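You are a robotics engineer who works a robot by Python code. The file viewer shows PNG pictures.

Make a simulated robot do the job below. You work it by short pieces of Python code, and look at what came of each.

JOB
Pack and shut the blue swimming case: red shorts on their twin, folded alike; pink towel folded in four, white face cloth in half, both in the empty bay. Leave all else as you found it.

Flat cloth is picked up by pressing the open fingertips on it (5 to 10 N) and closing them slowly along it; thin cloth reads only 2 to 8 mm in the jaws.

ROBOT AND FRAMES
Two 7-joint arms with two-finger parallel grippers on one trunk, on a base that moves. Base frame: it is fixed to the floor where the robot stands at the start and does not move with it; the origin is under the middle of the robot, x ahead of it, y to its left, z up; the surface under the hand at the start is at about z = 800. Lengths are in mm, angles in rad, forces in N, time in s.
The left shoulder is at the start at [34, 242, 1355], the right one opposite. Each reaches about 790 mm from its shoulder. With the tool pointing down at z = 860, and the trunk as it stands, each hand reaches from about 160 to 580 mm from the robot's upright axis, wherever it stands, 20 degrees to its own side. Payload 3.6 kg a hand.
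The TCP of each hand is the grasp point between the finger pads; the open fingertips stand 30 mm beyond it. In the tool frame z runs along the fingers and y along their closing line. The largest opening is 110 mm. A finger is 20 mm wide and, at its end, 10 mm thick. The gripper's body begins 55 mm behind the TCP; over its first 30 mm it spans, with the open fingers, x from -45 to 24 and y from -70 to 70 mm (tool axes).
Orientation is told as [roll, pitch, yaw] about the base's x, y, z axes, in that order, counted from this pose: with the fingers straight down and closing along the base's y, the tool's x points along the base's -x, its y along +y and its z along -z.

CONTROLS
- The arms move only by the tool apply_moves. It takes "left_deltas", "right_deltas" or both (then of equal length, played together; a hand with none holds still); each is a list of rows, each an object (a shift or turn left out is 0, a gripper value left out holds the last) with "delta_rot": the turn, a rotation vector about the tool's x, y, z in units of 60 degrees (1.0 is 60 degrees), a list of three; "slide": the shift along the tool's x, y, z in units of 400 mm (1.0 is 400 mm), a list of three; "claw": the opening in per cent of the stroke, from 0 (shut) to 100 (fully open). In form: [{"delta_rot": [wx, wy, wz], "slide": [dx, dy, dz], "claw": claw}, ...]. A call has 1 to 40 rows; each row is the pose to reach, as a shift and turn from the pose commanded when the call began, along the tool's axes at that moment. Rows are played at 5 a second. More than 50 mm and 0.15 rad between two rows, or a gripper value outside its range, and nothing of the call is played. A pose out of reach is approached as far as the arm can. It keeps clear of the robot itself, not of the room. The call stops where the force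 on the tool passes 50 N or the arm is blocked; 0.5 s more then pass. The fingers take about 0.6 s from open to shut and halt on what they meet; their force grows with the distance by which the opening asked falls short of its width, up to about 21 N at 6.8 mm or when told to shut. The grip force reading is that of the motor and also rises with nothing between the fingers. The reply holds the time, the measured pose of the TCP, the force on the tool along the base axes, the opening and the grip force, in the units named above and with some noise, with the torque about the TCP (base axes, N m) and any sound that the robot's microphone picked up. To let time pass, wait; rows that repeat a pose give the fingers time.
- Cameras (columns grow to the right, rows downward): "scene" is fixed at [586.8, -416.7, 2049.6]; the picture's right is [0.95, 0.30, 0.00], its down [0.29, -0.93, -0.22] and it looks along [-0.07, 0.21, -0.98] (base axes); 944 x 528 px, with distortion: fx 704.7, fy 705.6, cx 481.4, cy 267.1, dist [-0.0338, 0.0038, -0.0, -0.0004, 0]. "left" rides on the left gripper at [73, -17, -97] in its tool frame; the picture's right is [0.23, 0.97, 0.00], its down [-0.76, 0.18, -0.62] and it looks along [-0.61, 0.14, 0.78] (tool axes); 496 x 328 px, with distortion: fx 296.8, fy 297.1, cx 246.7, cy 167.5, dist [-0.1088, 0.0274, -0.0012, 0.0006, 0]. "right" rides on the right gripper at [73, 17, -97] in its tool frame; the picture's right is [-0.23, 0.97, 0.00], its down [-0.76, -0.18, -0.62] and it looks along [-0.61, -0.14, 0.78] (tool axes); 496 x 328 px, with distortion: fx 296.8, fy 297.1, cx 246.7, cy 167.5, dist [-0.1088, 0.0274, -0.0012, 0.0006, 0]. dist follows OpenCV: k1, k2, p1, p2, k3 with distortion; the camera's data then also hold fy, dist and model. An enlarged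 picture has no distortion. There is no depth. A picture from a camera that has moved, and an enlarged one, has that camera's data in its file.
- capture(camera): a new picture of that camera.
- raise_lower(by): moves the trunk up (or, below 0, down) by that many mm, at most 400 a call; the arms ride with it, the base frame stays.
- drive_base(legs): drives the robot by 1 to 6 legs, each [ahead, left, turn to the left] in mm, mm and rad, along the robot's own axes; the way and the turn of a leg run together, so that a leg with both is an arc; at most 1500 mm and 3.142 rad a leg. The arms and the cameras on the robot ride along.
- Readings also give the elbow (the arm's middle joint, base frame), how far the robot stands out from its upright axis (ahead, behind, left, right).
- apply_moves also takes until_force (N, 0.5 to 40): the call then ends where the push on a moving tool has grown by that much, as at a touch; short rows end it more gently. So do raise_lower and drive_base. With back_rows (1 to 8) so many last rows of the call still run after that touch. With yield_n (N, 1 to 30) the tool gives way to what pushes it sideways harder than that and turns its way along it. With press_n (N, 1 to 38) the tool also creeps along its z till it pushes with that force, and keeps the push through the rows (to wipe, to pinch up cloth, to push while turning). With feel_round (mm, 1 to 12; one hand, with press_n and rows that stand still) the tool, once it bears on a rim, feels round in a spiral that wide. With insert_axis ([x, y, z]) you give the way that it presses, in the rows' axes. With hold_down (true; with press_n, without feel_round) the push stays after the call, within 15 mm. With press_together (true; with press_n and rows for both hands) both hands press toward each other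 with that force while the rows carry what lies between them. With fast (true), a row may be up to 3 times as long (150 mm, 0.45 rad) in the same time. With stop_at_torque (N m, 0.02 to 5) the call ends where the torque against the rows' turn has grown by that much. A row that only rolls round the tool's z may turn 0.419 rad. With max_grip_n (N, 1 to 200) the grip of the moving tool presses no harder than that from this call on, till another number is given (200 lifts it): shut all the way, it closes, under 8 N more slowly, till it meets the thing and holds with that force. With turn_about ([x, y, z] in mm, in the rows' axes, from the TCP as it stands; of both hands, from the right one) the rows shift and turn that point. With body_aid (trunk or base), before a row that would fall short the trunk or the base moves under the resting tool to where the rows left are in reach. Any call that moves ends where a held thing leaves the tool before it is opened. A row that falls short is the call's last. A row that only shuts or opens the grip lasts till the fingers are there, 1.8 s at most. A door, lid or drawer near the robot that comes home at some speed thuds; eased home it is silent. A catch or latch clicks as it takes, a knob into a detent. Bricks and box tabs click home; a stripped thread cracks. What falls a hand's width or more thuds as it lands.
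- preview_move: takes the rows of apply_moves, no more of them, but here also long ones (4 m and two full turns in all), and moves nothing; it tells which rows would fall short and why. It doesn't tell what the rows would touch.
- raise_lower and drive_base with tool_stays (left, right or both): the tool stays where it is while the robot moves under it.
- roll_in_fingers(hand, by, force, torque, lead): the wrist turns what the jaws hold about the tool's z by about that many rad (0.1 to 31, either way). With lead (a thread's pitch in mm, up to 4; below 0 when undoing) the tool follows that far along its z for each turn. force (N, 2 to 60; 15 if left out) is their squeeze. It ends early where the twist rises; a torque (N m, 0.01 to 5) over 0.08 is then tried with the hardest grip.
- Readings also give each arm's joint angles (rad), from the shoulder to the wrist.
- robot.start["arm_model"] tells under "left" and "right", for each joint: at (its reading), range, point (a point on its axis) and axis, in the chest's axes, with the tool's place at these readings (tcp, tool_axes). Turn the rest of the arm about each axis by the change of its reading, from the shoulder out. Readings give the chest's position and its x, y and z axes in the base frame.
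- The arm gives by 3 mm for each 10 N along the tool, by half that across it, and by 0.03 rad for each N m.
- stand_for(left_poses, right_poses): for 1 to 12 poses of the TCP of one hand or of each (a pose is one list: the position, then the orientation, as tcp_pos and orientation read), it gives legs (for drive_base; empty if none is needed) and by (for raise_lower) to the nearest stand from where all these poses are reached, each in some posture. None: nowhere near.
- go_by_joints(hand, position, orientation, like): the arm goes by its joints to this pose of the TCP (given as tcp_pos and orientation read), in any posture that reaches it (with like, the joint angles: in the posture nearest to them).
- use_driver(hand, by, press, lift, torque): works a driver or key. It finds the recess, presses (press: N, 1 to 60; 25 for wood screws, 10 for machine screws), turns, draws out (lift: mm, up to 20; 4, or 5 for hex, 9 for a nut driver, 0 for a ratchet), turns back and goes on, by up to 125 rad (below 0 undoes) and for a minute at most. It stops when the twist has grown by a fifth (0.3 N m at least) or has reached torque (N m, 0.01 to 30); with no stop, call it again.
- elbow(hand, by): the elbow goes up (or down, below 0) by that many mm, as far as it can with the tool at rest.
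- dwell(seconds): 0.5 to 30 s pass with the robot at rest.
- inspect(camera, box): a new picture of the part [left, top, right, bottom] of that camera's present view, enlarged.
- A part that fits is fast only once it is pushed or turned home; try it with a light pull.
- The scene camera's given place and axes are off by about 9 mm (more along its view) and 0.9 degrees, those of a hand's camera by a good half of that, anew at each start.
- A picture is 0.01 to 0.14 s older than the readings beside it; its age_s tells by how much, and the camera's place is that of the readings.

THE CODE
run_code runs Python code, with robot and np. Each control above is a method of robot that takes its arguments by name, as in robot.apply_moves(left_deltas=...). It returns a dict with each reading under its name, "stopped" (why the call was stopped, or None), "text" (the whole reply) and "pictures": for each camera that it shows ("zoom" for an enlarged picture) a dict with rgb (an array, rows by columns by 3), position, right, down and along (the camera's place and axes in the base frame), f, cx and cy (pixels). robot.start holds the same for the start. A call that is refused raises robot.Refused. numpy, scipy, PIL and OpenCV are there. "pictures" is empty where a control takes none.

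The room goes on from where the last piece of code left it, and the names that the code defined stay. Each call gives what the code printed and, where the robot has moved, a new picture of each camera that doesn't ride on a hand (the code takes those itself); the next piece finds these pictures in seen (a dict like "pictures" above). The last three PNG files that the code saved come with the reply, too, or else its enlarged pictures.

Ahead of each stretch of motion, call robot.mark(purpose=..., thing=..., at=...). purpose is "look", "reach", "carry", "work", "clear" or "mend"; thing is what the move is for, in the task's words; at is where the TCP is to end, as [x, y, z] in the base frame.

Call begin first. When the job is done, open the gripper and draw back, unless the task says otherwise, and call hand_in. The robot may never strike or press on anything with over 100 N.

Request:
begin()

```text
The code runs in /workdir/runs/start0.
clock: 0.0
left_tcp_pos: [405.7, 73.7, 1029.1]
left_orientation: [0.005, 0.0, 0.007]
left_ft_force: [0.0, 0.0, 0.0]
left_moment: [0.0, 0.0, 0.0]
left_opening: 110.0
left_grip_force: 0.0
left_joint angles: [0.77, 0.276, -0.946, 1.751, 1.772, -2.51, 2.056]
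left_elbow: [250.8, 304.0, 1138.1]
right_tcp_pos: [458.7, -308.6, 1045.4]
right_orientation: [0.0, -0.009, 0.0]
right_ft_force: [0.0, 0.0, 0.0]
right_moment: [0.0, 0.0, 0.0]
right_opening: 110.0
right_grip_force: 0.1
right_joint angles: [0.651, -0.274, 0.513, 1.682, 1.283, 2.859, 1.246]
right_elbow: [229.1, -170.9, 1120.0]
trunk travel left (down, up): [-469.0, 295.0]
robot x, y, heading: [2.3, -3.0, 0.005]
stands out: [510.0, 270.0, 370.0, 380.0]
chest position: [14.6, -0.1, 1355.2]
chest axes: [[0.9992, 0.0, -0.0394], [0.0, 1.0, 0.0], [0.0394, 0.0, 0.9992]]
at 0 s; pictures: scene
```

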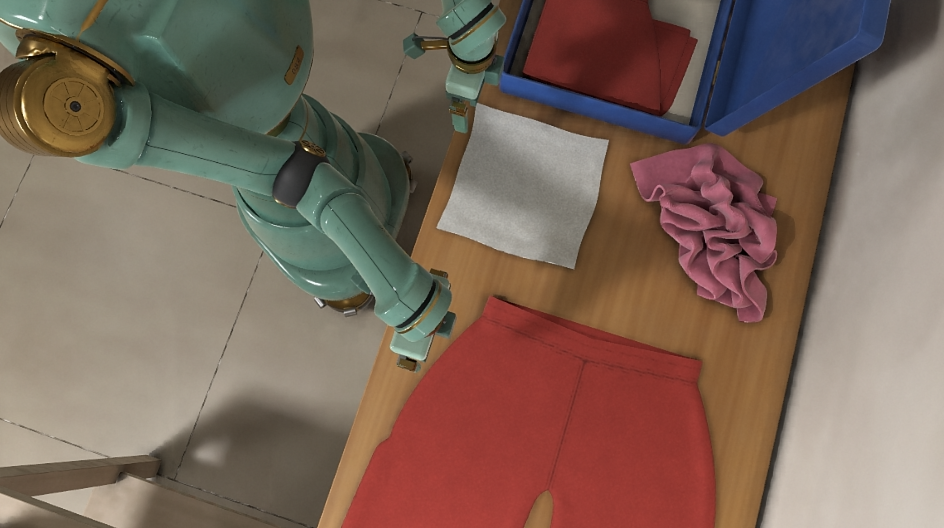

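```python
import numpy as np, cv2
from PIL import Image
print(robot.start.keys())
print(robot.start['arm_model'])
P={}
for c in ['scene','left','right']:
    r=robot.capture(camera=c)
    p=r['pictures'][c]
    P[c]=p
    print(c,{k:v for k,v in p.items() if k!='rgb'})
    Image.fromarray(p['rgb']).resize((p['rgb'].shape[1]*2,p['rgb'].shape[0]*2),Image.LANCZOS).save(f'{c}.png')
print(r['text'])
```

```text
dict_keys(['stopped', 'text', 'clock', 'left_tcp_pos', 'left_orientation', 'left_ft_force', 'left_moment', 'left_opening', 'left_grip_force', 'left_joint angles', 'left_elbow', 'right_tcp_pos', 'right_orientation', 'right_ft_force', 'right_moment', 'right_opening', 'right_grip_force', 'right_joint angles', 'right_elbow', 'trunk travel left (down, up)', 'robot x, y, heading', 'stands out', 'chest position', 'chest axes', 'pictures', 'arm_model'])
{'left': {'at': [0.77021, 0.27559, -0.94527, 1.75022, 1.77064, -2.51013, 2.05617], 'range': [[-1.15192, 2.96706], [-0.40143, 2.56563], [-2.56563, 2.56563], [0.03491, 2.51327], [-2.86234, 2.86234], [-2.86234, 2.86234], [-3.00197, 3.00197]], 'point': [[19.4, 173.7, 0.2], [19.4, 241.7, 0.2], [82.1, 267.2, -64.4], [245.3, 303.9, -207.9], [308.5, 232.4, -192.4], [395.6, 72.6, -120.2], [397.8, 72.9, -175.1]], 'axis': [[0.0, -1.0, 0.0], [0.7175, 0.0, 0.6966], [-0.6703, -0.2721, 0.6904], [-0.4706, -0.5635, -0.679], [-0.4449, 0.8161, -0.3689], [-0.7883, 0.396, 0.471], [-0.0403, -0.0054, 0.9992]], 'slides': [False, False, False, False, False, False, False], 'tcp': [403.3, 73.6, -310.0], 'tool_axes': [[-0.9992, -0.0068, -0.0403], [-0.0071, 1.0, 0.0051], [0.0403, 0.0054, -0.9992]]}, 'right': {'at': [0.65048, -0.27454, 0.51295, 1.68285, 1.28369, 2.85833, 1.24686], 'range': [[-1.15192, 2.96706], [-0.40143, 2.56563], [-2.56563, 2.56563], [0.03491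, 2.51327], [-2.86234, 2.86234], [-2.86234, 2.86234], [-3.00197, 3.00197]], 'point': [[19.4, -173.6, 0.2], [19.4, -241.7, 0.2], [74.0, -216.3, -71.4], [223.9, -170.9, -226.4], [308.2, -210.6, -200.6], [446.0, -308.5, -101.7], [448.7, -308.5, -156.6]], 'axis': [[0.0, -1.0, 0.0], [-0.7955, 0.0, -0.6059], [0.5832, 0.2711, -0.7658], [-0.2473, -0.8387, -0.4852], [0.7036, -0.4997, 0.5052], [0.8445, -0.2758, -0.459], [0.0493, -0.0002, -0.9988]], 'slides': [False, False, False, False, False, False, False], 'tcp': [455.4, -308.5, -291.5], 'tool_axes': [[-0.9988, 0.0002, -0.0493], [0.0002, 1.0, -0.0002], [0.0493, -0.0002, -0.9988]]}}
scene {'position': array([ 586.8, -416.7, 2049.6]), 'right': array([0.9542, 0.2991, 0.    ]), 'down': array([ 0.2918, -0.9312, -0.2184]), 'along': array([-0.0653,  0.2085, -0.9758]), 'f': 704.7, 'cx': 481.4, 'cy': 267.1, 'fy': 705.6, 'dist': array([-0.0338,  0.0038, -0.    , -0.0004,  0.    ]), 'model': 'radial', 'age_s': 0.096}
left {'position': array([ 332.9,   55.2, 1126.5]), 'right': array([-0.2338,  0.9723,  0.0057]), 'down': array([0.7605, 0.1791, 0.6241]), 'along': array([ 0.6059,  0.1502, -0.7813]), 'f': 296.8, 'cx': 246.7, 'cy': 167.5, 'fy': 297.1, 'dist': array([-0.1088,  0.0274, -0.0012,  0.0006,  0.    ]), 'model': 'radial', 'age_s': 0.029}
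right {'position': array([ 384.5, -290.6, 1141.8]), 'right': array([0.2276, 0.9738, 0.0024]), 'down': array([ 0.7558, -0.1782,  0.63  ]), 'along': array([ 0.6139, -0.1415, -0.7766]), 'f': 296.8, 'cx': 246.7, 'cy': 167.5, 'fy': 297.1, 'dist': array([-0.1088,  0.0274, -0.0012,  0.0006,  0.    ]), 'model': 'radial', 'age_s': 0.041}
taken
at 0 s; pictures: scene.png, left.png, right.png
```

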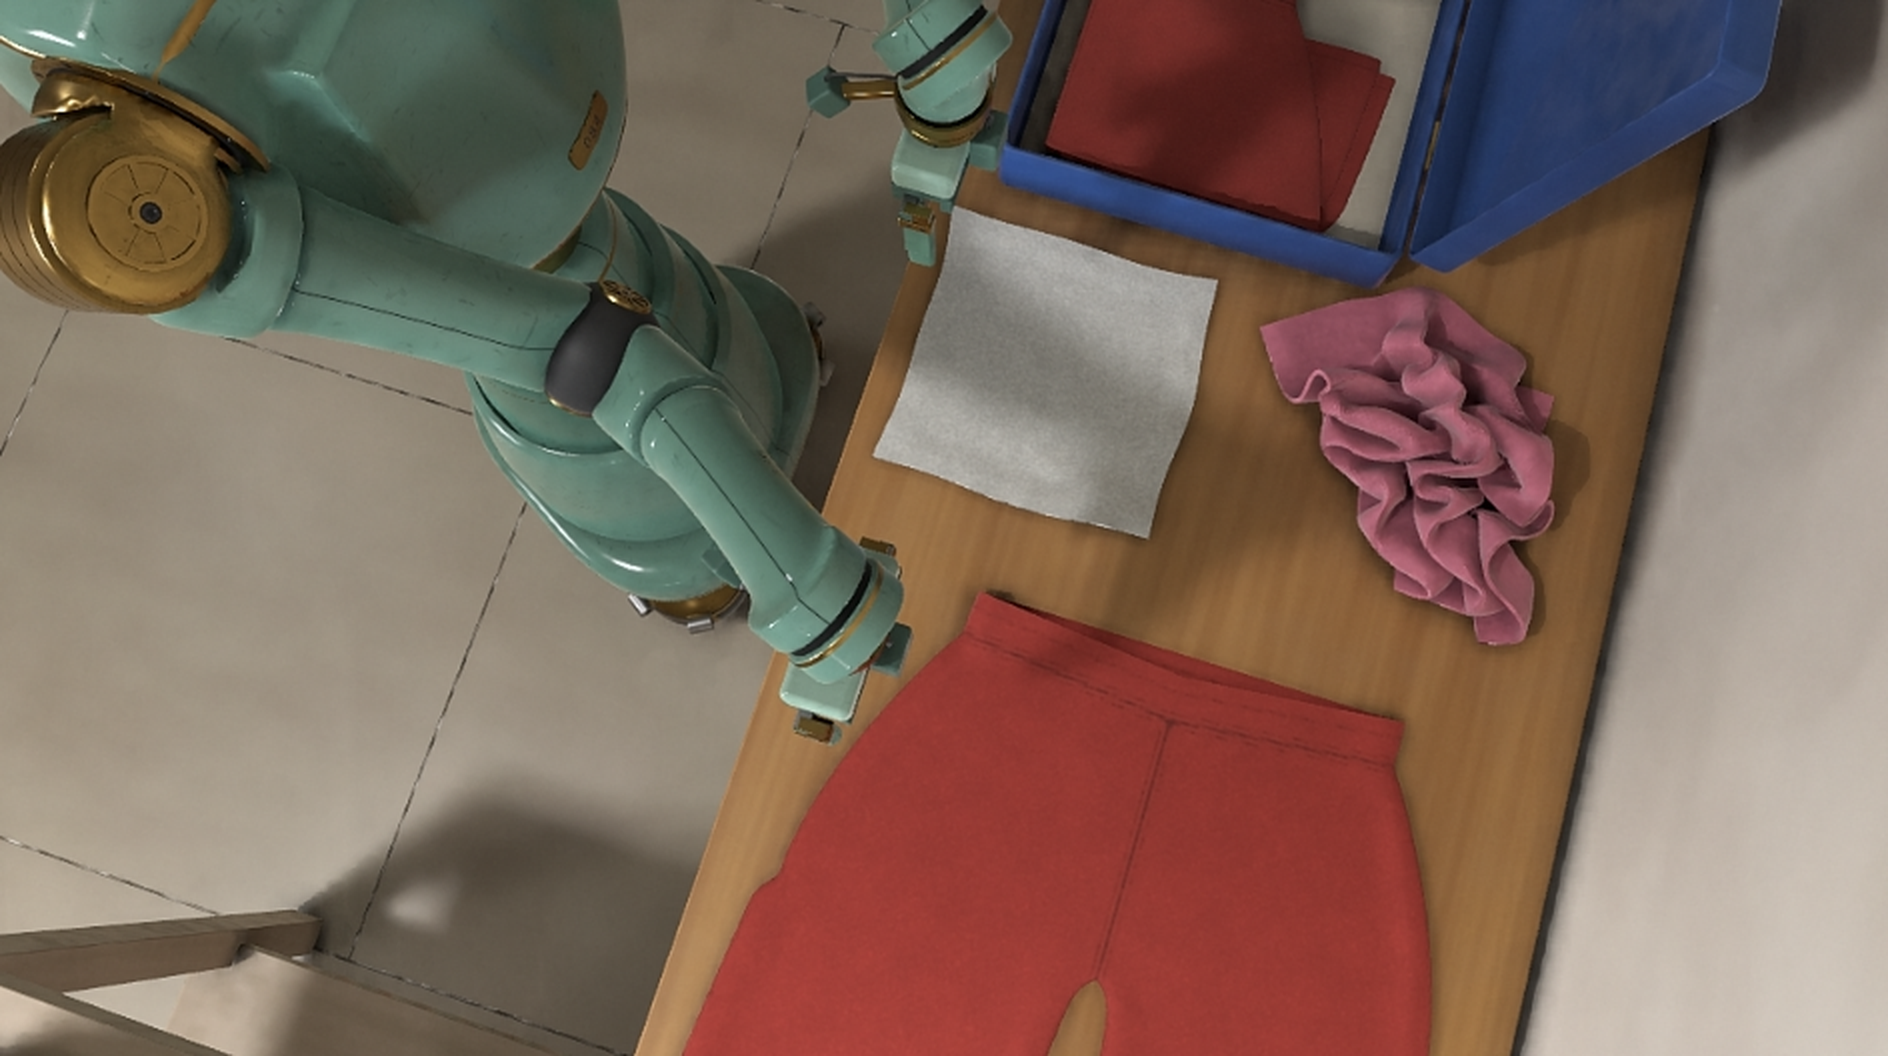

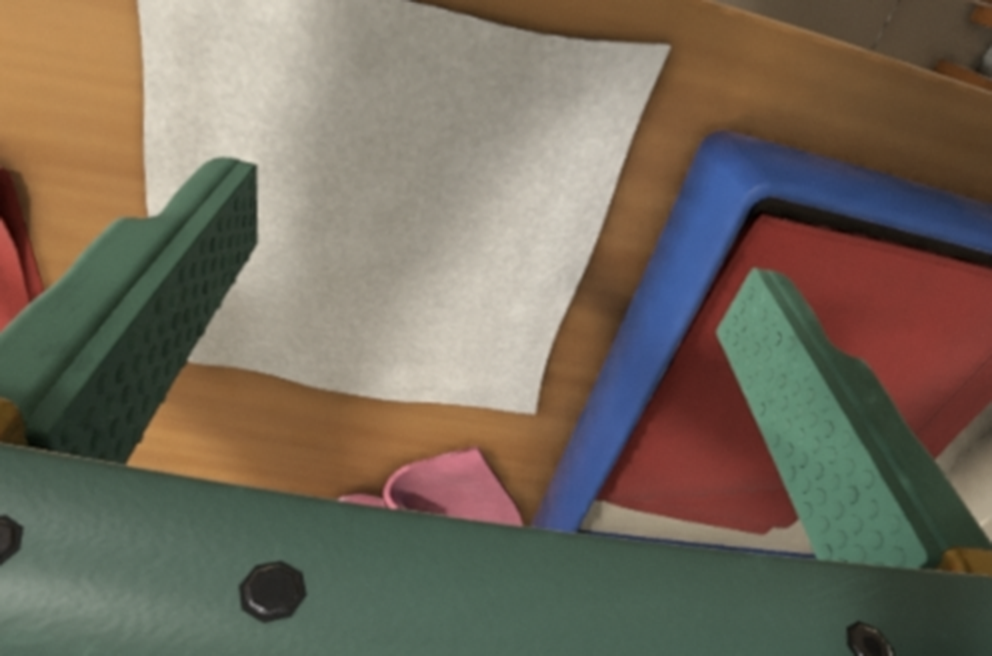

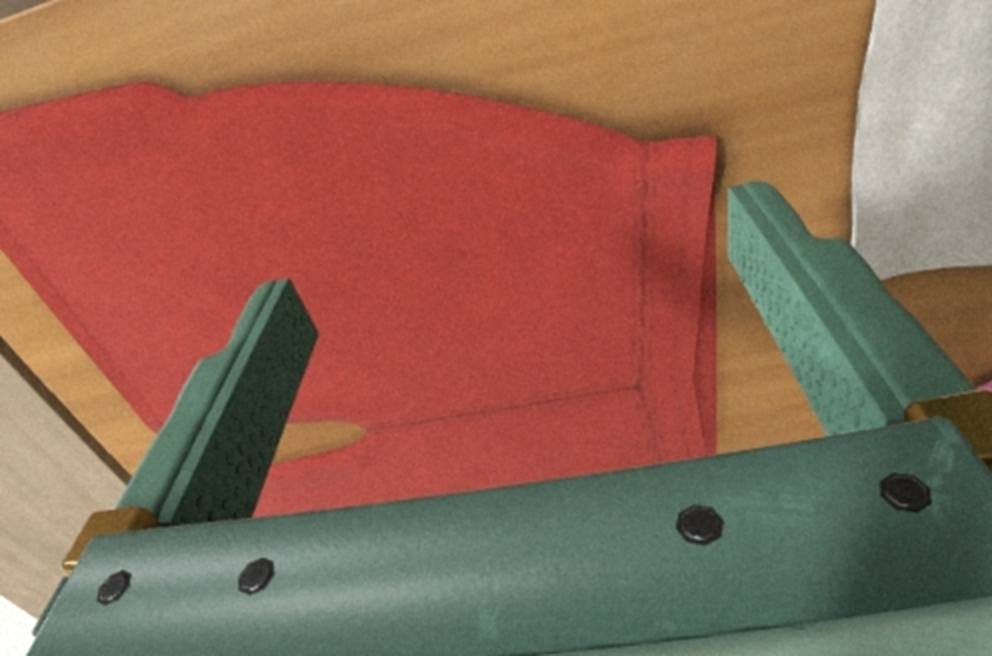

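```python
from scipy.spatial.transform import Rotation as Rot, Slerp
from PIL import ImageDraw
def camK(p):
    return np.array([[p['f'],0,p['cx']],[0,p.get('fy',p['f']),p['cy']],[0,0,1.]]), np.array(p.get('dist',np.zeros(5)),float)
def camR(p): return np.array([p['right'],p['down'],p['along']],float)
def ray(p,uv):
    K,d=camK(p)
    n=cv2.undistortPointsIter(np.array(uv,float).reshape(-1,1,2),K,d,None,None,(3,50,1e-9)).reshape(-1,2)
    v=np.c_[n,np.ones(len(n))]@camR(p)
    return v
def unproj(p,uv,z=800):
    v=ray(p,uv); o=np.array(p['position'],float)
    t=(np.asarray(z,float)-o[2])/v[:,2]
    return o+v*t[:,None]
def proj(p,X):
    K,d=camK(p); X=np.array(X,float).reshape(-1,3)
    c=(X-np.array(p['position']))@camR(p).T
    x=c[:,0]/c[:,2]; y=c[:,1]/c[:,2]; r2=x*x+y*y
    k=1+d[0]*r2+d[1]*r2*r2+d[4]*r2**3
    xd=x*k+2*d[2]*x*y+d[3]*(r2+2*x*x); yd=y*k+d[2]*(r2+2*y*y)+2*d[3]*x*y
    uv=np.c_[K[0,0]*xd+K[0,2],K[1,1]*yd+K[1,2]]
    uv[(c[:,2]<=0)|(r2>2.5)]=-1e4
    return uv
def ortho(p,xr,yr,z=800,s=1.0,grid=50,name=None):
    # image: up=+x, left=+y
    xs=np.arange(xr[1],xr[0],-1/s); ys=np.arange(yr[1],yr[0],-1/s)
    Y,X=np.meshgrid(ys,xs)
    uv=proj(p,np.c_[X.ravel(),Y.ravel(),np.full(X.size,z)]).reshape(*X.shape,2).astype(np.float32)
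    im=cv2.remap(np.ascontiguousarray(p['rgb']),uv[...,0],uv[...,1],cv2.INTER_CUBIC)
    I=Image.fromarray(im)
    if grid:
        D=ImageDraw.Draw(I,'RGBA')
        for x in range(int(np.ceil(xr[0]/grid))*grid,int(xr[1])+1,grid):
            v=(xr[1]-x)*s; D.line([(0,v),(I.width,v)],fill=(255,255,255,70 if x%100==0 else 35)); D.text((2,v-11),str(x),fill=(255,255,0,255))
        for y in range(int(np.ceil(yr[0]/grid))*grid,int(yr[1])+1,grid):
            u=(yr[1]-y)*s; D.line([(u,0),(u,I.height)],fill=(255,255,255,70 if y%100==0 else 35)); D.text((u+2,2),str(y),fill=(0,255,255,255))
    if name: I.save(name)
    return I
def tri(ps,uvs):
    A=np.zeros((3,3));b=np.zeros(3)
    L=[]
    for p,uv in zip(ps,uvs):
        v=ray(p,[uv])[0]; v/=np.linalg.norm(v); M=np.eye(3)-np.outer(v,v); A+=M; b+=M@np.array(p['position']); L.append((M,np.array(p['position'])))
    X=np.linalg.solve(A,b)
    return X,[np.linalg.norm(M@(X-o)) for M,o in L]
np.set_printoptions(precision=1,suppress=True,linewidth=150)
ortho(P['scene'],(300,1200),(-900,600),s=1.1,name='o1.png')
ortho(P['left'],(300,1200),(-900,600),s=1.1,name='o2.png')
ortho(P['right'],(300,1200),(-1100,400),s=1.1,name='o3.png')
```

```text
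at 0 s; pictures: o1.png, o2.png, o3.png
```

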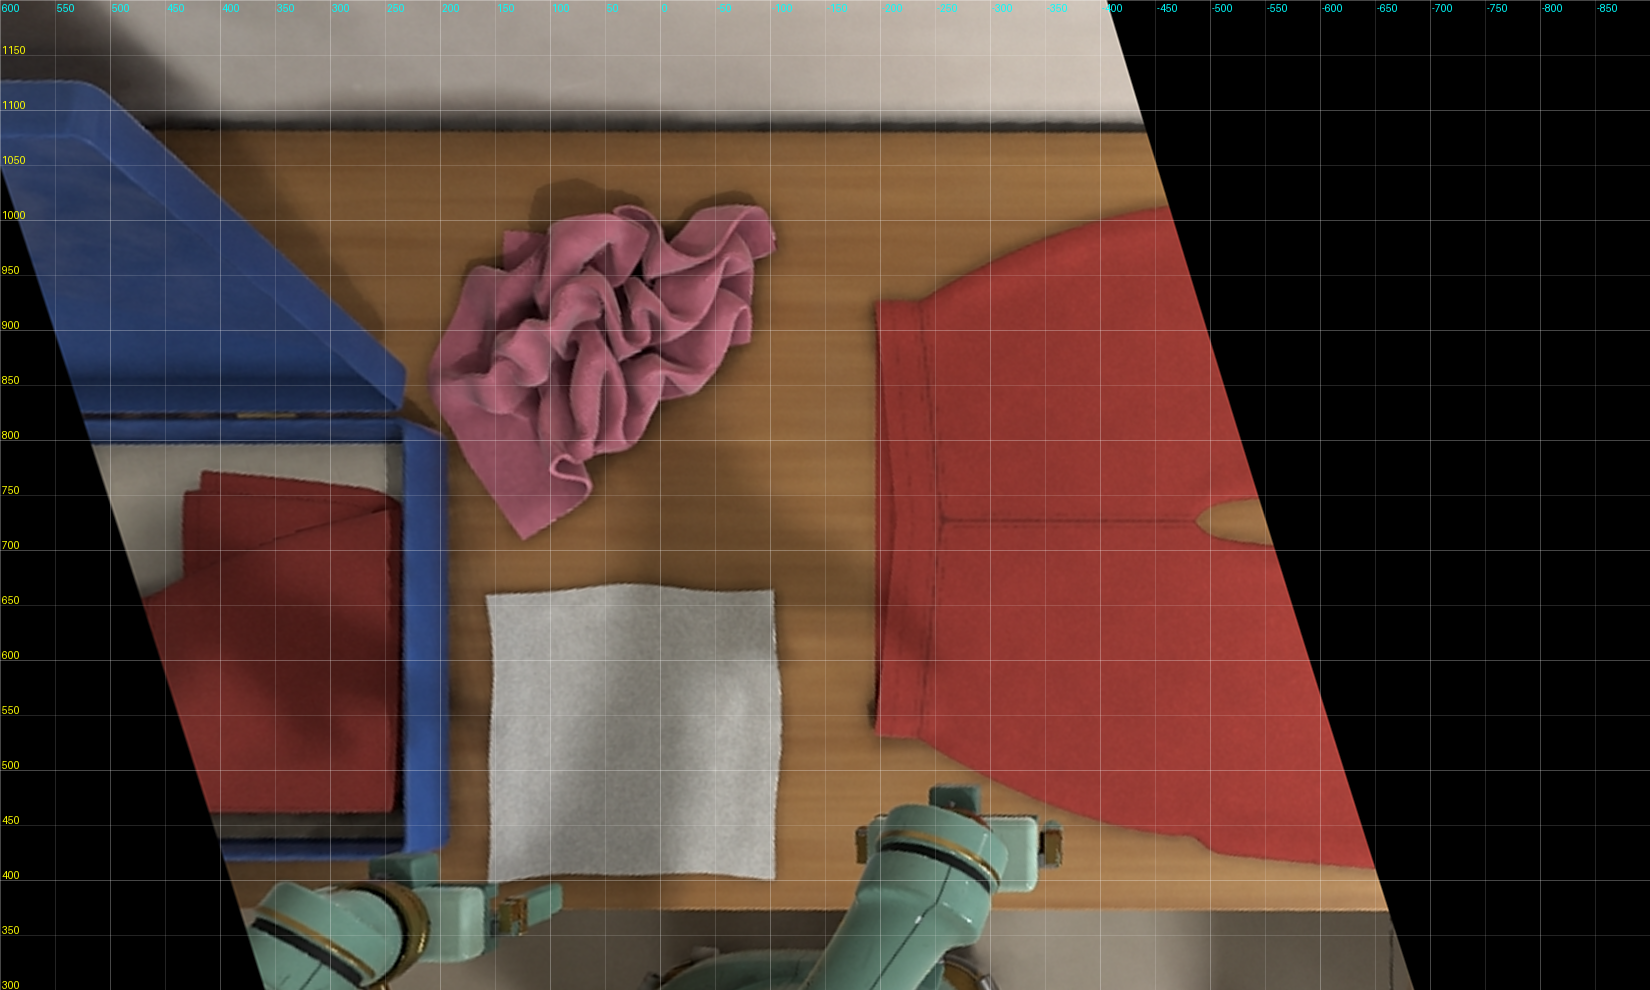

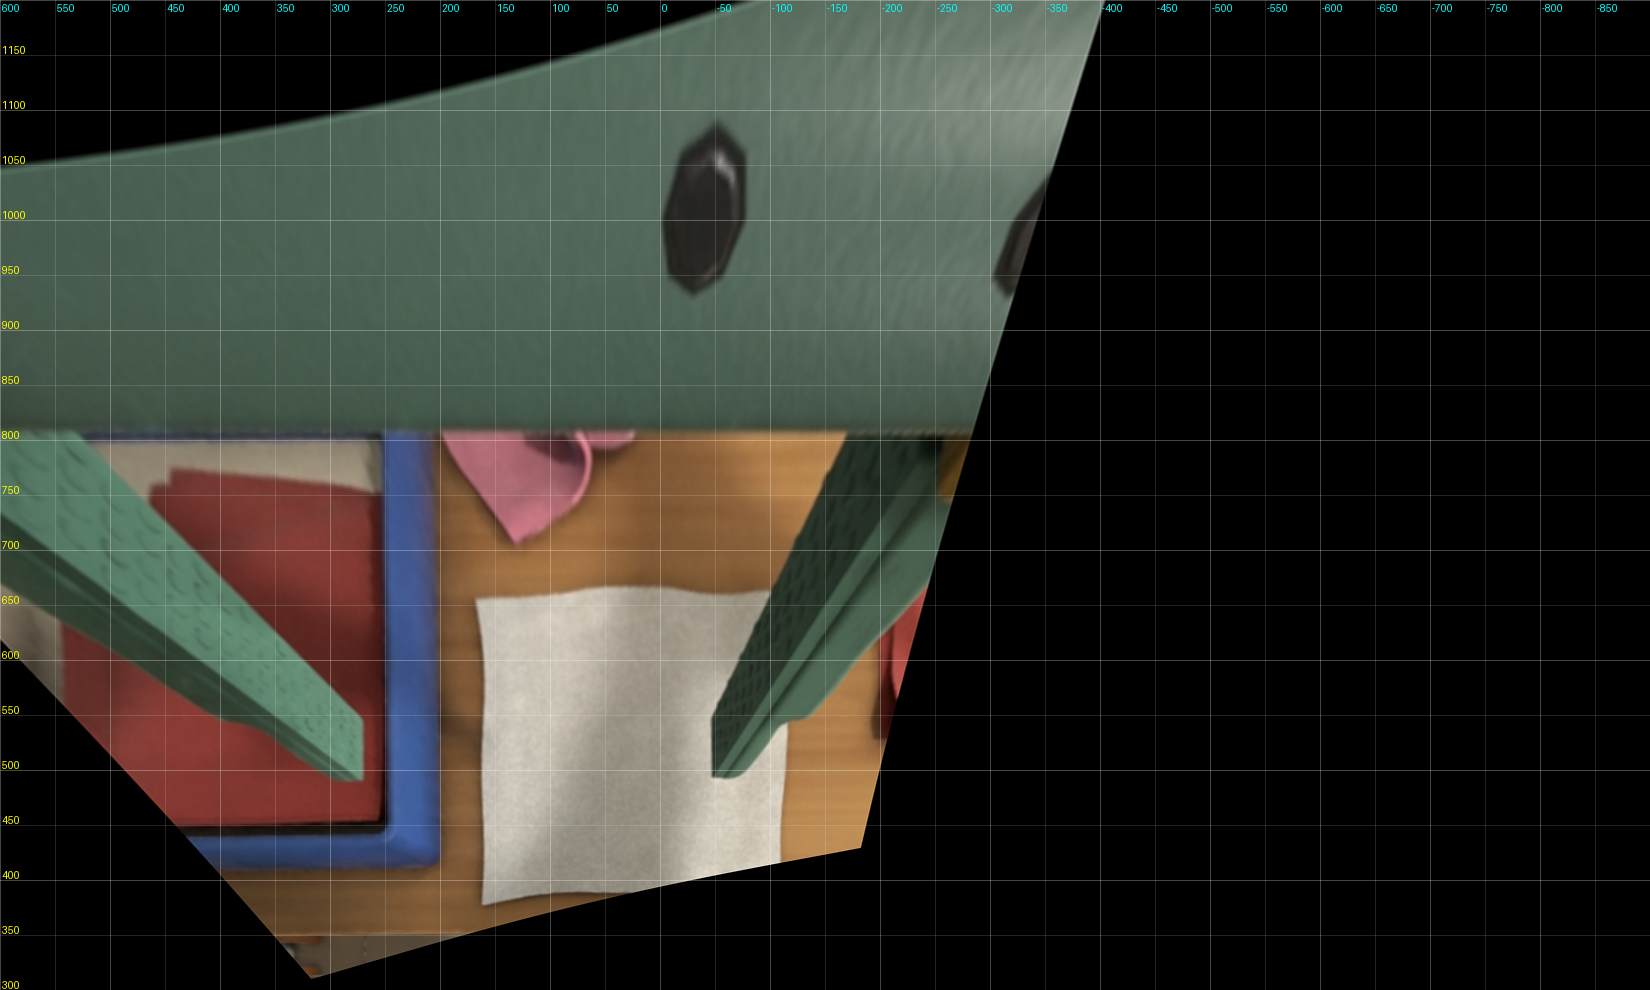

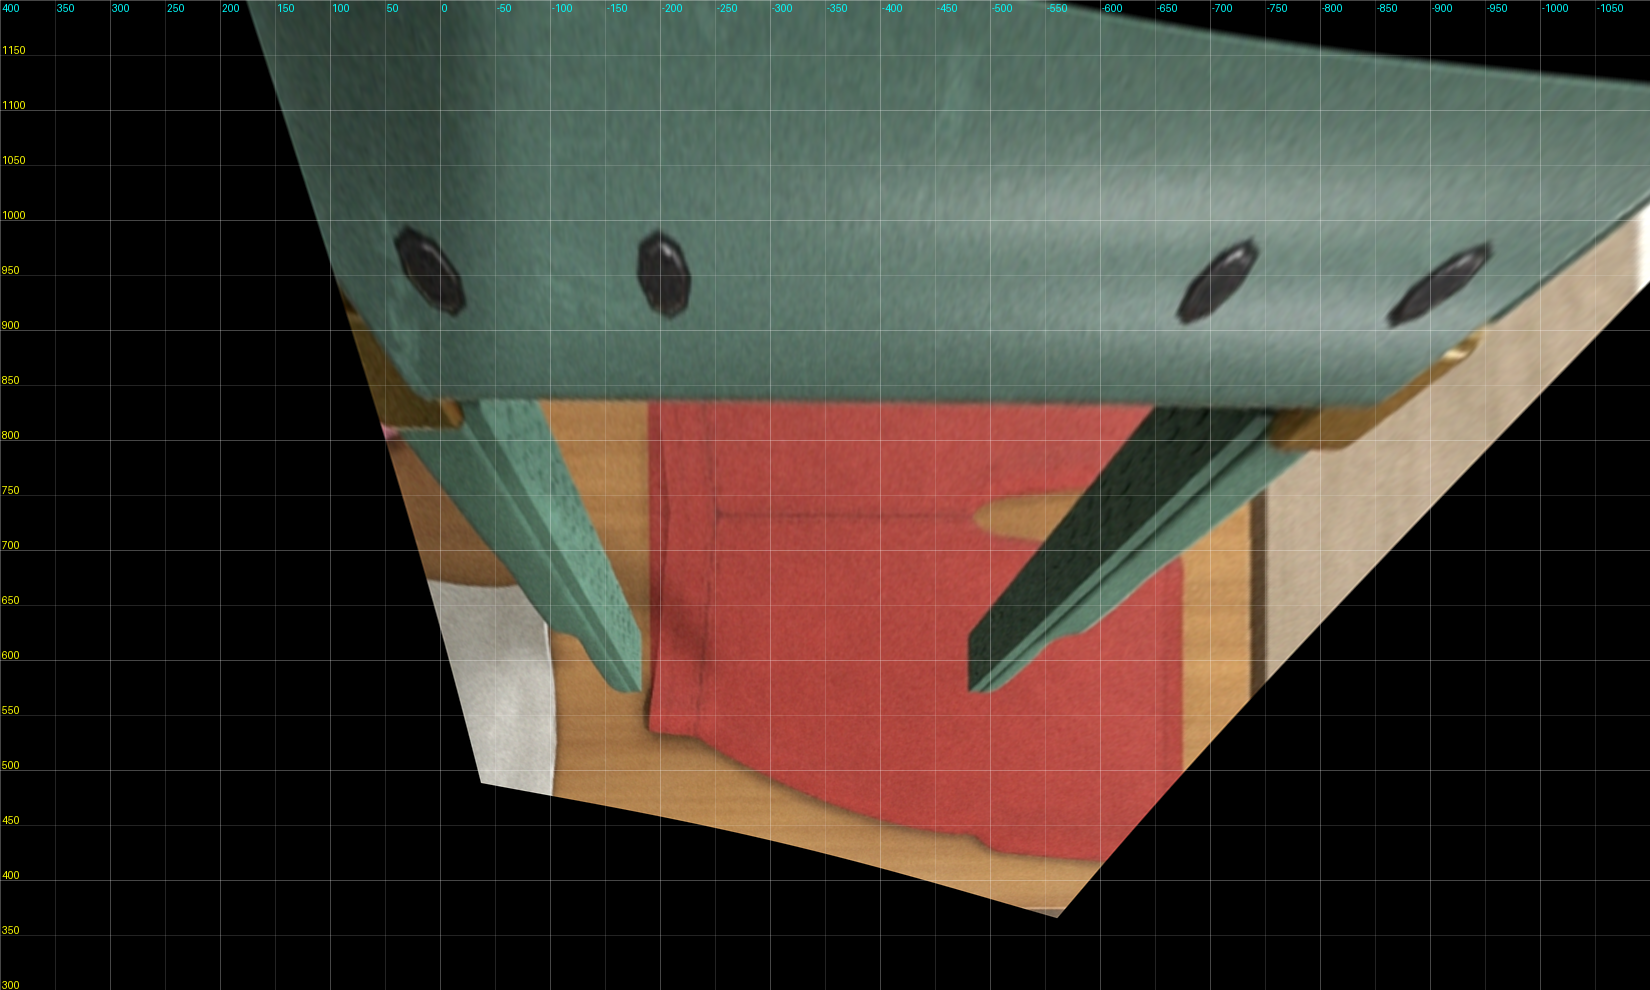

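```python
r=robot.inspect(camera='scene',box=[490,0,750,150]); Z1=r['pictures']['zoom']; Image.fromarray(Z1['rgb']).save('z1.png'); print(Z1['rgb'].shape,{k:v for k,v in Z1.items() if k!='rgb'})
r=robot.inspect(camera='scene',box=[600,130,820,335]); Z2=r['pictures']['zoom']; Image.fromarray(Z2['rgb']).save('z2.png'); print(Z2['rgb'].shape)
r=robot.inspect(camera='scene',box=[460,270,730,420]); Z3=r['pictures']['zoom']; Image.fromarray(Z3['rgb']).save('z3.png')
```

```text
(523, 944, 3) {'position': array([ 586.8, -416.7, 2049.6]), 'right': array([1. , 0.3, 0. ]), 'down': array([ 0.3, -0.9, -0.2]), 'along': array([-0.1,  0.2, -1. ]), 'f': 2418.6, 'cx': -8.6, 'cy': 924.8, 'age_s': 0.096}
(523, 944, 3)
at 0 s; pictures: z1.png, z2.png, z3.png
```

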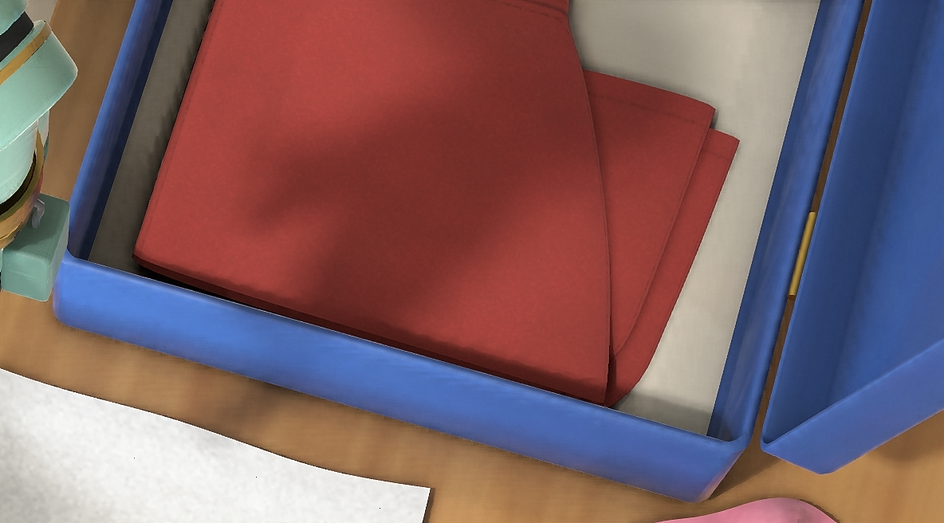

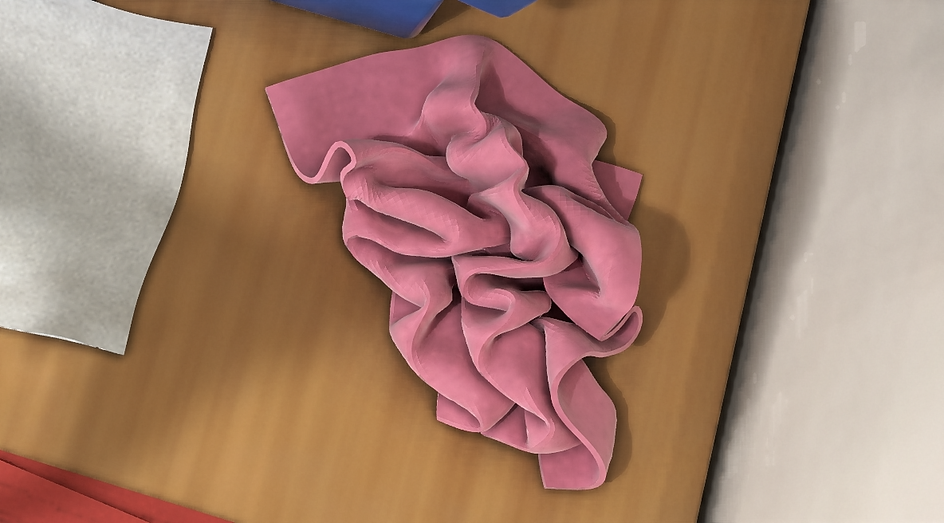

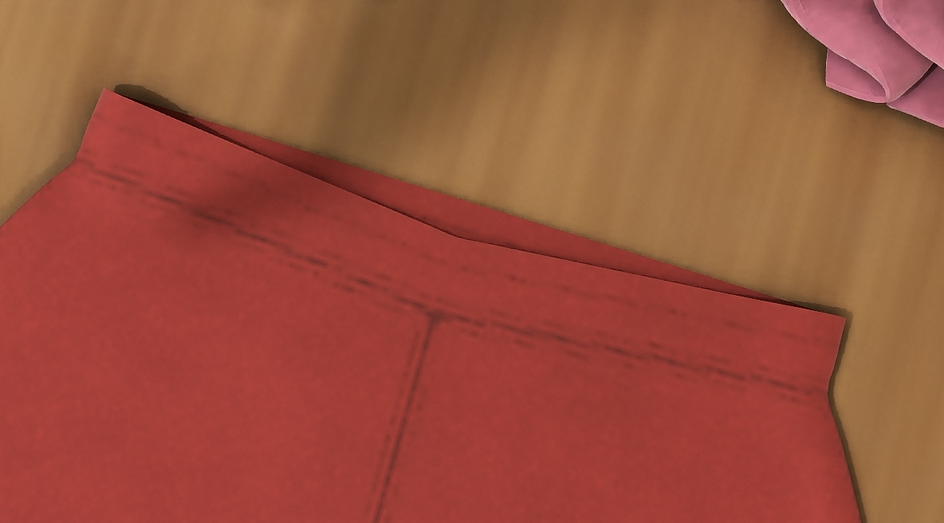

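```python
print('base front',unproj(P['scene'],[[408,170],[395,135],[372,305],[350,312],[412,175]],z=150))
print('base front z250',unproj(P['scene'],[[408,170],[395,135]],z=250))
print('chest front',unproj(P['scene'],[[312,50],[300,85]],z=1250))
for L,R in [([[920,-215,830,0,0,0]],[[1030,-660,830,0,0,0]]),
            ([[920,-215,830,0,-0.5,0]],[[1030,-660,830,0,-0.5,0]]),
            ([[920,-215,830,0,-0.8,0]],[[1030,-660,830,0,-0.8,0]]),
            ([[540,-215,830,0,0,0],[920,-215,830,0,0,0]],[[425,-660,830,0,0,0],[1030,-660,830,0,0,0]]),
            ]:
    try:
        r=robot.stand_for(left_poses=L,right_poses=R); print(r['text'] if r else None)
    except Exception as e: print('ERR',e)
help(robot.apply_moves)
print([a for a in dir(robot) if not a.startswith('_')])
```

```text
base front [[ 175.1  197.1  150. ]
 [ 104.9  287.2  150. ]
 [ 206.2 -201.3  150. ]
 [ 155.3 -237.5  150. ]
 [ 190.8  186.2  150. ]]
base front z250 [[196.8 164.8 250. ]
 [130.2 250.1 250. ]]
chest front [[ 247.   -43.3 1250. ]
 [ 249.7  -92.6 1250. ]]
legs: None
by: None
legs: None
by: None
legs: None
by: None
legs: None
by: None
Help on function call in module __main__:

call(**given)

['Refused', 'start']
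at 0 s; pictures: scene
```

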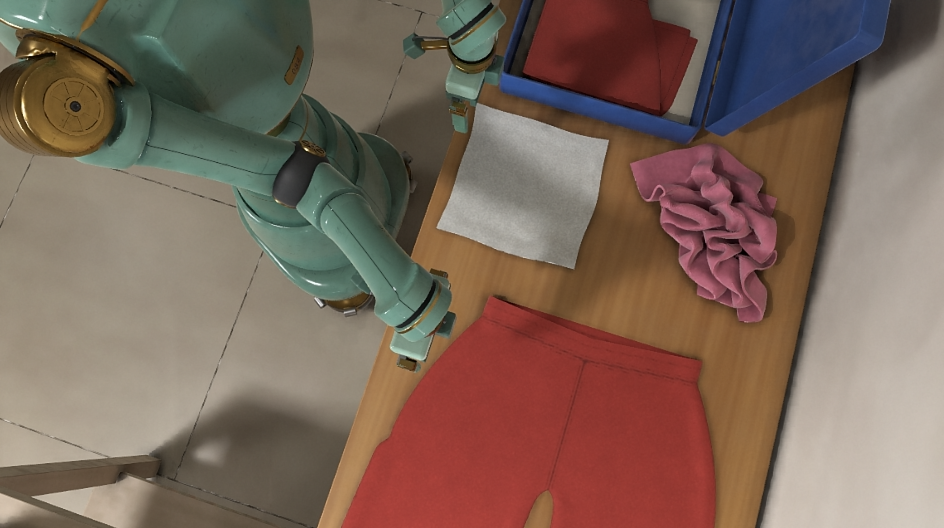

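```python
r=robot.inspect(camera='scene',box=[200,60,500,340]); Image.fromarray(r['pictures']['zoom']['rgb']).save('z1.png')
r=robot.inspect(camera='left',box=[300,0,496,130]); Image.fromarray(r['pictures']['zoom']['rgb']).save('z2.png')
r=robot.inspect(camera='scene',box=[0,330,420,528]); Image.fromarray(r['pictures']['zoom']['rgb']).save('z3.png')
```

```text
at 0 s; pictures: z1.png, z2.png, z3.png
```

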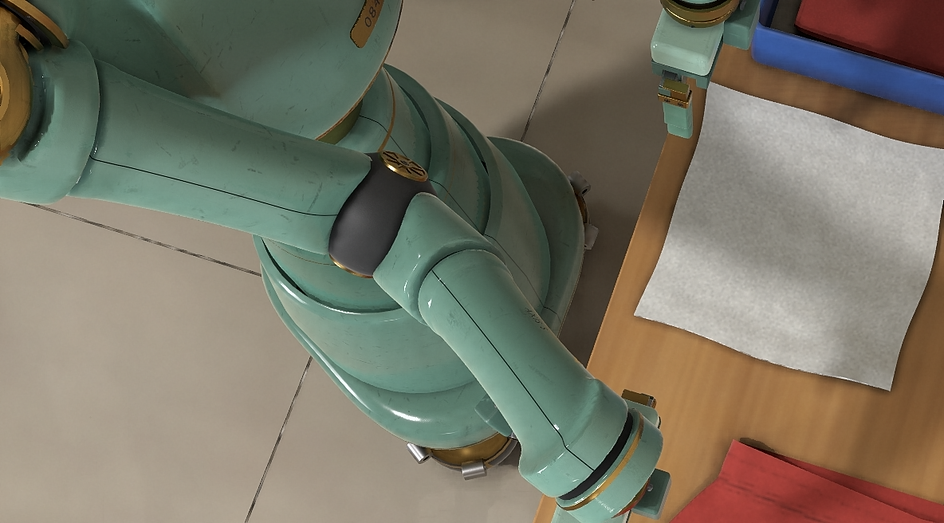

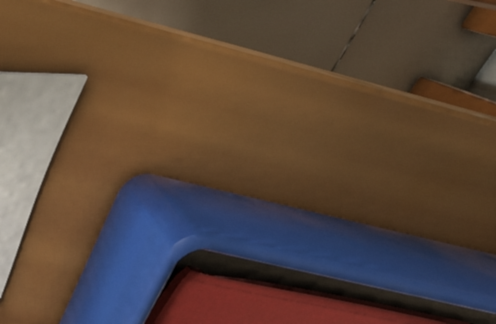

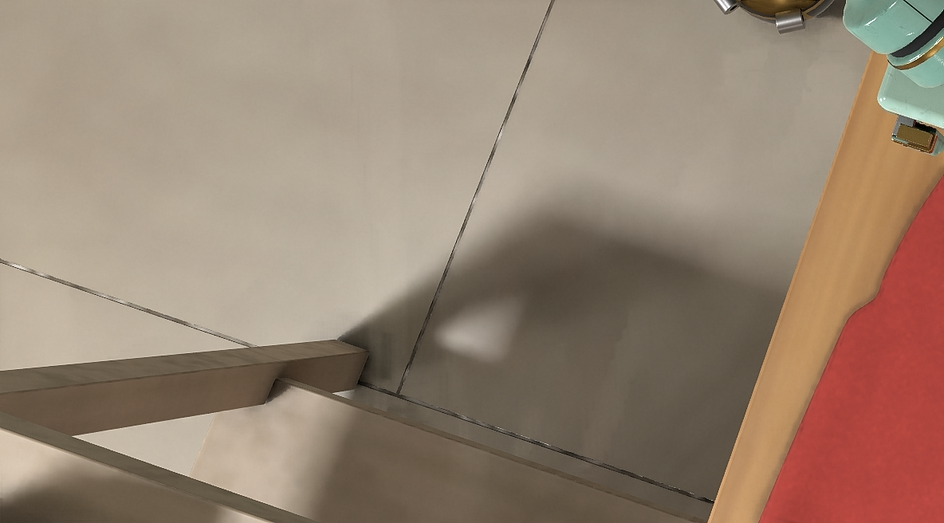

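```python
print('shelf foot',unproj(P['scene'],[[153,457],[163,463],[160,478]],z=0))
for z in [0,200,400,600,800]: print(z,unproj(P['scene'],[[0,473],[0,490],[120,472],[0,495]],z=z).tolist())
def sf(L=None,R=None):
    kw={}
    if L: kw['left_poses']=L
    if R: kw['right_poses']=R
    try:
        r=robot.stand_for(**kw); return r['text'].replace('\n',' ')
    except Exception as e: return 'ERR '+str(e)
for x in [600,700,800,900,950,1000,1050]:
    for pit in [0,-0.4,-0.8]:
        print(x,pit,sf(R=[[x,-240,830,0,pit,0]]))
```

```text
shelf foot [[-274.  -783.2    0. ]
 [-240.3 -789.7    0. ]
 [-232.7 -830.3    0. ]]
0 [[-677.3689987190844, -960.2295564119597, 0.0], [-657.3486450695773, -1002.63571271247, 0.0], [-348.0452401696522, -850.3366564067635, 0.0], [-651.5028167750772, -1015.0391949108753, 0.0]]
200 [[-554.0113680868553, -907.191933811261, 200.0], [-535.944600859041, -945.4600967178885, 200.0], [-256.8230270383434, -808.022384704308, 200.0], [-530.6692085807879, -956.6532469297204, 200.0]]
400 [[-430.653737454626, -854.1543112105624, 400.0], [-414.54055664850443, -888.2844807233072, 400.0], [-165.60081390703465, -765.7081130018526, 400.0], [-409.8356003864985, -898.2672989485654, 400.0]]
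600 [[-307.29610682239695, -801.1166886098638, 600.0], [-293.136512437968, -831.1088647287258, 600.0], [-74.37860077572589, -723.3938412993971, 600.0], [-289.0019921922092, -839.8813509674105, 600.0]]
800 [[-183.93847619016776, -748.0790660091651, 800.0], [-171.7324682274317, -773.9332487341444, 800.0], [16.843612355582877, -681.0795695969416, 800.0000000000002], [-168.16838399791993, -781.4954029862556, 800.0]]
600 0 legs: [] by: -300.0
600 -0.4 legs: [] by: -200.0
600 -0.8 legs: [] by: -200.0
700 0 legs: [[225.0, 0.0, 0.0]] by: -100.0
700 -0.4 legs: [] by: -400.0
700 -0.8 legs: [] by: -300.0
800 0 legs: [[150.0, 0.0, 0.0], [0.0, 0.0, 0.262]] by: -300.0
800 -0.4 legs: [[75.0, 0.0, 0.0]] by: -400.0
800 -0.8 legs: [[75.0, 0.0, 0.0]] by: -300.0
900 0 legs: [[225.0, -75.0, 0.0], [0.0, 0.0, 0.524]] by: -200.0
900 -0.4 legs: [[225.0, 0.0, 0.0], [0.0, 0.0, 0.262]] by: -200.0
900 -0.8 legs: [[75.0, 0.0, 0.0], [0.0, 0.0, 0.262]] by: -400.0
950 0 legs: [[225.0, -150.0, 0.0], [0.0, 0.0, 1.047]] by: -200.0
950 -0.4 legs: [[225.0, -75.0, 0.0], [0.0, 0.0, 0.524]] by: -200.0
950 -0.8 legs: [[225.0, 0.0, 0.0], [0.0, 0.0, 0.262]] by: -200.0
1000 0 legs: [[225.0, -150.0, 0.0], [0.0, 0.0, 1.047]] by: -200.0
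1000 -0.4 legs: [[225.0, -150.0, 0.0], [0.0, 0.0, 1.047]] by: -200.0
1000 -0.8 legs: [[225.0, -75.0, 0.0], [0.0, 0.0, 0.524]] by: -200.0
1050 0 legs: None by: None
1050 -0.4 legs: [[225.0, -150.0, 0.0], [0.0, 0.0, 1.047]] by: -200.0
1050 -0.8 legs: [[225.0, -150.0, 0.0], [0.0, 0.0, 1.047]] by: -200.0
at 0 s; pictures: scene
```

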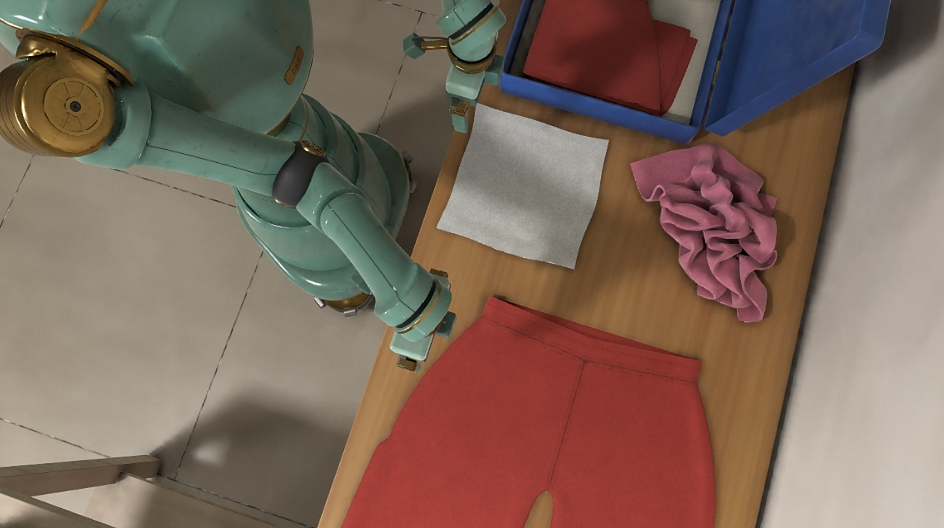

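```python
from scipy.interpolate import PchipInterpolator, CubicSpline
R0=np.diag([-1.,1,-1])
def rpy2R(o): return Rot.from_euler('xyz',o).as_matrix()@R0
def R2rpy(R): return Rot.from_matrix(R@R0.T).as_euler('xyz')
ST={'r':robot.start}
LOG=[]
def upd(r):
    if 'left_tcp_pos' in r: ST['r']=r
    LOG.append(r.get('text'))
    return r
def cur(h):
    r=ST['r']; return np.array(r[h+'_tcp_pos'],float), rpy2R(r[h+'_orientation'])
def show(r=None):
    r=r or ST['r']
    print('t',r.get('clock'),'stopped:',r.get('stopped'),'base',r.get('robot x, y, heading'),'chest',r.get('chest position'))
    for h in ['left','right']:
        print(' ',h,r[h+'_tcp_pos'],r[h+'_orientation'],'F',r[h+'_ft_force'],'open',r[h+'_opening'],'grip',r[h+'_grip_force'],'elbow',r[h+'_elbow'],'q',r[h+'_joint angles'])
    keys=('clock','left_','right_','trunk','robot x','stands','chest')
    for l in r['text'].split('\n'):
        if not l.startswith(keys): print('  >',l)
def torows(h,poses,start=None):
    p0,Rs=start or cur(h); rows=[]
    for p,R,c in poses:
        d={'slide':(Rs.T@(np.array(p)-p0)/400).tolist(),'delta_rot':(Rot.from_matrix(Rs.T@R).as_rotvec()/(np.pi/3)).tolist()}
        if c is not None: d['claw']=float(np.clip(c/110*100,0,100))
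        rows.append(d)
    return rows
def asR(o):
    o=np.array(o,float); return o if o.shape==(3,3) else rpy2R(o)
def plan(W,step=42,rstep=0.125,ease=2.5,nmin=2,starts=None):
    """W: {hand:[(pos,ori,opening or None),...]} same count for each hand. Smooth joint path through waypoints."""
    D={};K=len(next(iter(W.values())))
    for h,w in W.items():
        p0,Rs=(starts or {}).get(h) or cur(h)
        ps=np.array([p0]+[np.array(a[0],float) for a in w]); Rl=[Rs]
        for a in w: Rl.append(Rl[-1] if a[1] is None else asR(a[1]))
        cs=[ST['r'][h+'_opening']]; use=any(a[2] is not None for a in w)
        for a in w: cs.append(cs[-1] if a[2] is None else a[2])
        D[h]=(ps,Rot.from_matrix(np.array(Rl)),np.array(cs,float),use)
    seg=np.zeros(K)
    for h,(ps,Rl,cs,use) in D.items():
        seg=np.maximum(seg,np.linalg.norm(np.diff(ps,axis=0),axis=1)/step)
        seg=np.maximum(seg,(Rl[:-1].inv()*Rl[1:]).magnitude()/rstep)
    seg=np.maximum(seg,1e-3); T=np.r_[0,np.cumsum(seg)]
    tt=np.linspace(0,T[-1],600); F={}; ds=np.zeros(599)
    for h,(ps,Rl,cs,use) in D.items():
        fp=PchipInterpolator(T,ps); fr=Slerp(T,Rl); F[h]=(fp,fr)
        ds=np.maximum(ds,np.linalg.norm(np.diff(fp(tt),axis=0),axis=1)/step)
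        rr=fr(tt); ds=np.maximum(ds,(rr[:-1].inv()*rr[1:]).magnitude()/rstep)
    S=np.r_[0,np.cumsum(ds+1e-9)]
    n=max(nmin,int(np.ceil(S[-1])))
    while True:
        k=np.arange(n); v=np.minimum(1,np.minimum(k+1,n-k)/ease) if ease else np.ones(n)
        if v.sum()>=S[-1]: break
        n+=1
    s=np.cumsum(v)/v.sum()*S[-1]; t=np.clip(np.interp(s,S,tt),0,T[-1])
    out={}
    for h,(ps,Rl,cs,use) in D.items():
        fp,fr=F[h]; out[h]=[(fp(a),fr(a).as_matrix(),float(np.interp(a,T,cs)) if use else None) for a in t]
    return out
def prev(out):
    r=robot.preview_move(**{h+'_deltas':torows(h,o[:40]) for h,o in out.items()}); print(len(next(iter(out.values()))),'rows;',r['text']); return r
def play(out,quiet=False,**kw):
    n=len(next(iter(out.values()))); i=0; st={h:None for h in out}
    while i<n:
        j=min(n,i+40)
        r=upd(robot.apply_moves(**{h+'_deltas':torows(h,o[i:j],st[h]) for h,o in out.items()},**kw))
        if r['stopped']: break
        st={h:(np.array(o[j-1][0]),o[j-1][1]) for h,o in out.items()}; i=j
    if not quiet: show(r)
    return r
PIC=[]
def cap(c,name=None,k=2):
    r=robot.capture(camera=c); p=dict(r['pictures'][c]); p['cam']=c
    if c!='scene': p['tcp']=cur(c)
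    p['open']=ST['r'].get(c+'_opening'); PIC.append(p)
    if name: Image.fromarray(p['rgb']).resize((p['rgb'].shape[1]*k,p['rgb'].shape[0]*k),Image.LANCZOS).save(name)
    return p
for c in P:
    P[c]=dict(P[c]); P[c]['cam']=c
    if c!='scene': P[c]['tcp']=cur(c)
    PIC.append(P[c])
def simcam(h,pos,ori):
    p=P[h]; p0,Rs=p['tcp']; R=asR(ori); M=R@Rs.T
    q=dict(p); q['position']=np.array(pos)+M@(np.array(p['position'])-p0)
    for k in ['right','down','along']: q[k]=M@np.array(p[k])
    return q
box=[[420,200,850],[820,200,850],[820,820,850],[420,820,850],[620,500,830]]
for pos,ori in [([370,260,1160],[0,0.05,0.55]),([350,280,1170],[0,0.0,0.45]),([380,230,1170],[0,0.05,0.7])]:
    print(pos,ori,proj(simcam('left',pos,ori),box).tolist())
o=plan({'left':[([370,260,1160],[0,0.05,0.55],45)]}); prev(o)
```

```text
[370, 260, 1160] [0, 0.05, 0.55] [[183.55856352073613, 20.890556380180897], [54.621367199233674, 191.26859797147762], [275.60576654809523, 311.51022429045213], [410.2069311466323, 241.00546265513793], [242.54156760074503, 210.57325919630392]]
[350, 280, 1170] [0, 0.0, 0.45] [[165.87978003502127, 16.116603085131004], [68.0922253148905, 190.09628343722352], [291.4484883232377, 292.37279014306876], [420.32616683562105, 216.28525815493003], [247.57126270134304, 196.0687052543529]]
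[380, 230, 1170] [0, 0.05, 0.7] [[206.2748201518443, 24.385228517106924], [43.71095847063398, 171.6087563708138], [245.86064041902966, 312.55577150228123], [381.8281626712581, 257.3140935952149], [230.080983775788, 211.98809313968843]]
8 rows; every row is in reach
at 0 s; pictures: scene
```

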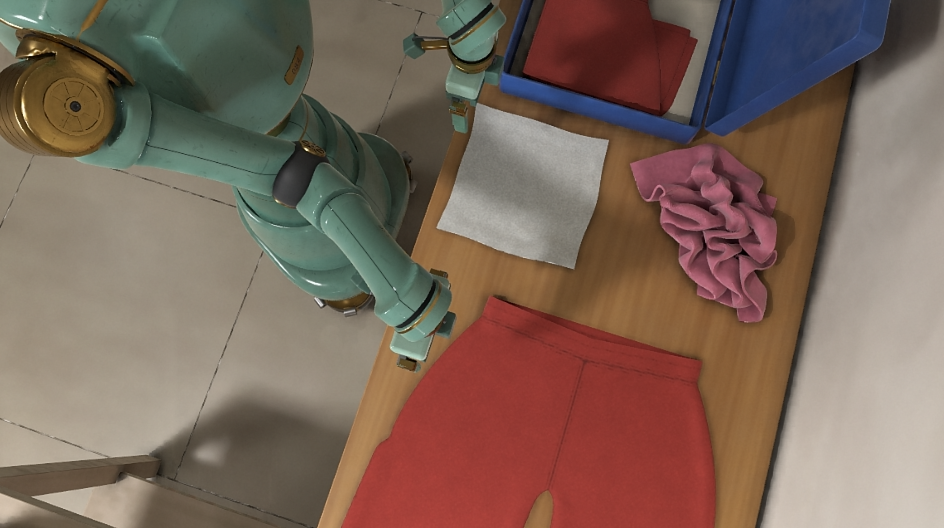

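```python
pos,ori=[385,340,1170],[0,-0.12,0.35]
print(proj(simcam('left',pos,ori),box+[[480,480,835],[660,480,835],[770,415,820]]).round().tolist())
o=plan({'left':[(pos,ori,None)]}); r=prev(o)
if 'every row' in r['text']:
    robot.mark(purpose='look',thing='blue swimming case with the twin shorts',at=pos)
    play(o)
    L1=cap('left','l.png')
    ortho(L1,(300,1000),(100,1000),z=820,s=1.6,name='o1.png')
```

```text
[[136.0, -63.0], [70.0, 150.0], [311.0, 247.0], [449.0, 159.0], [255.0, 145.0], [294.0, 87.0], [235.0, 155.0], [182.0, 169.0]]
9 rows; every row is in reach
t 2.2 stopped: None base [2.3, -3.0, 0.005] chest [14.3, 0.2, 1355.3]
  left [385.0, 340.3, 1170.8] [-0.004, -0.12, 0.345] F [0.2, 0.1, -0.1] open 110.0 grip 0.0 elbow [159.1, 516.1, 1267.9] q [0.846, 1.126, -0.641, 2.133, 2.192, -2.367, 2.032]
  right [458.6, -308.3, 1045.7] [0.0, -0.009, 0.0] F [0.0, 0.0, 0.2] open 110.0 grip 0.0 elbow [229.9, -170.9, 1120.1] q [0.651, -0.274, 0.513, 1.681, 1.283, 2.859, 1.246]
  > left joints allow a turn about the tool's z of: [5.236, -1.047]
at 2 s; pictures: scene, l.png, o1.png
```

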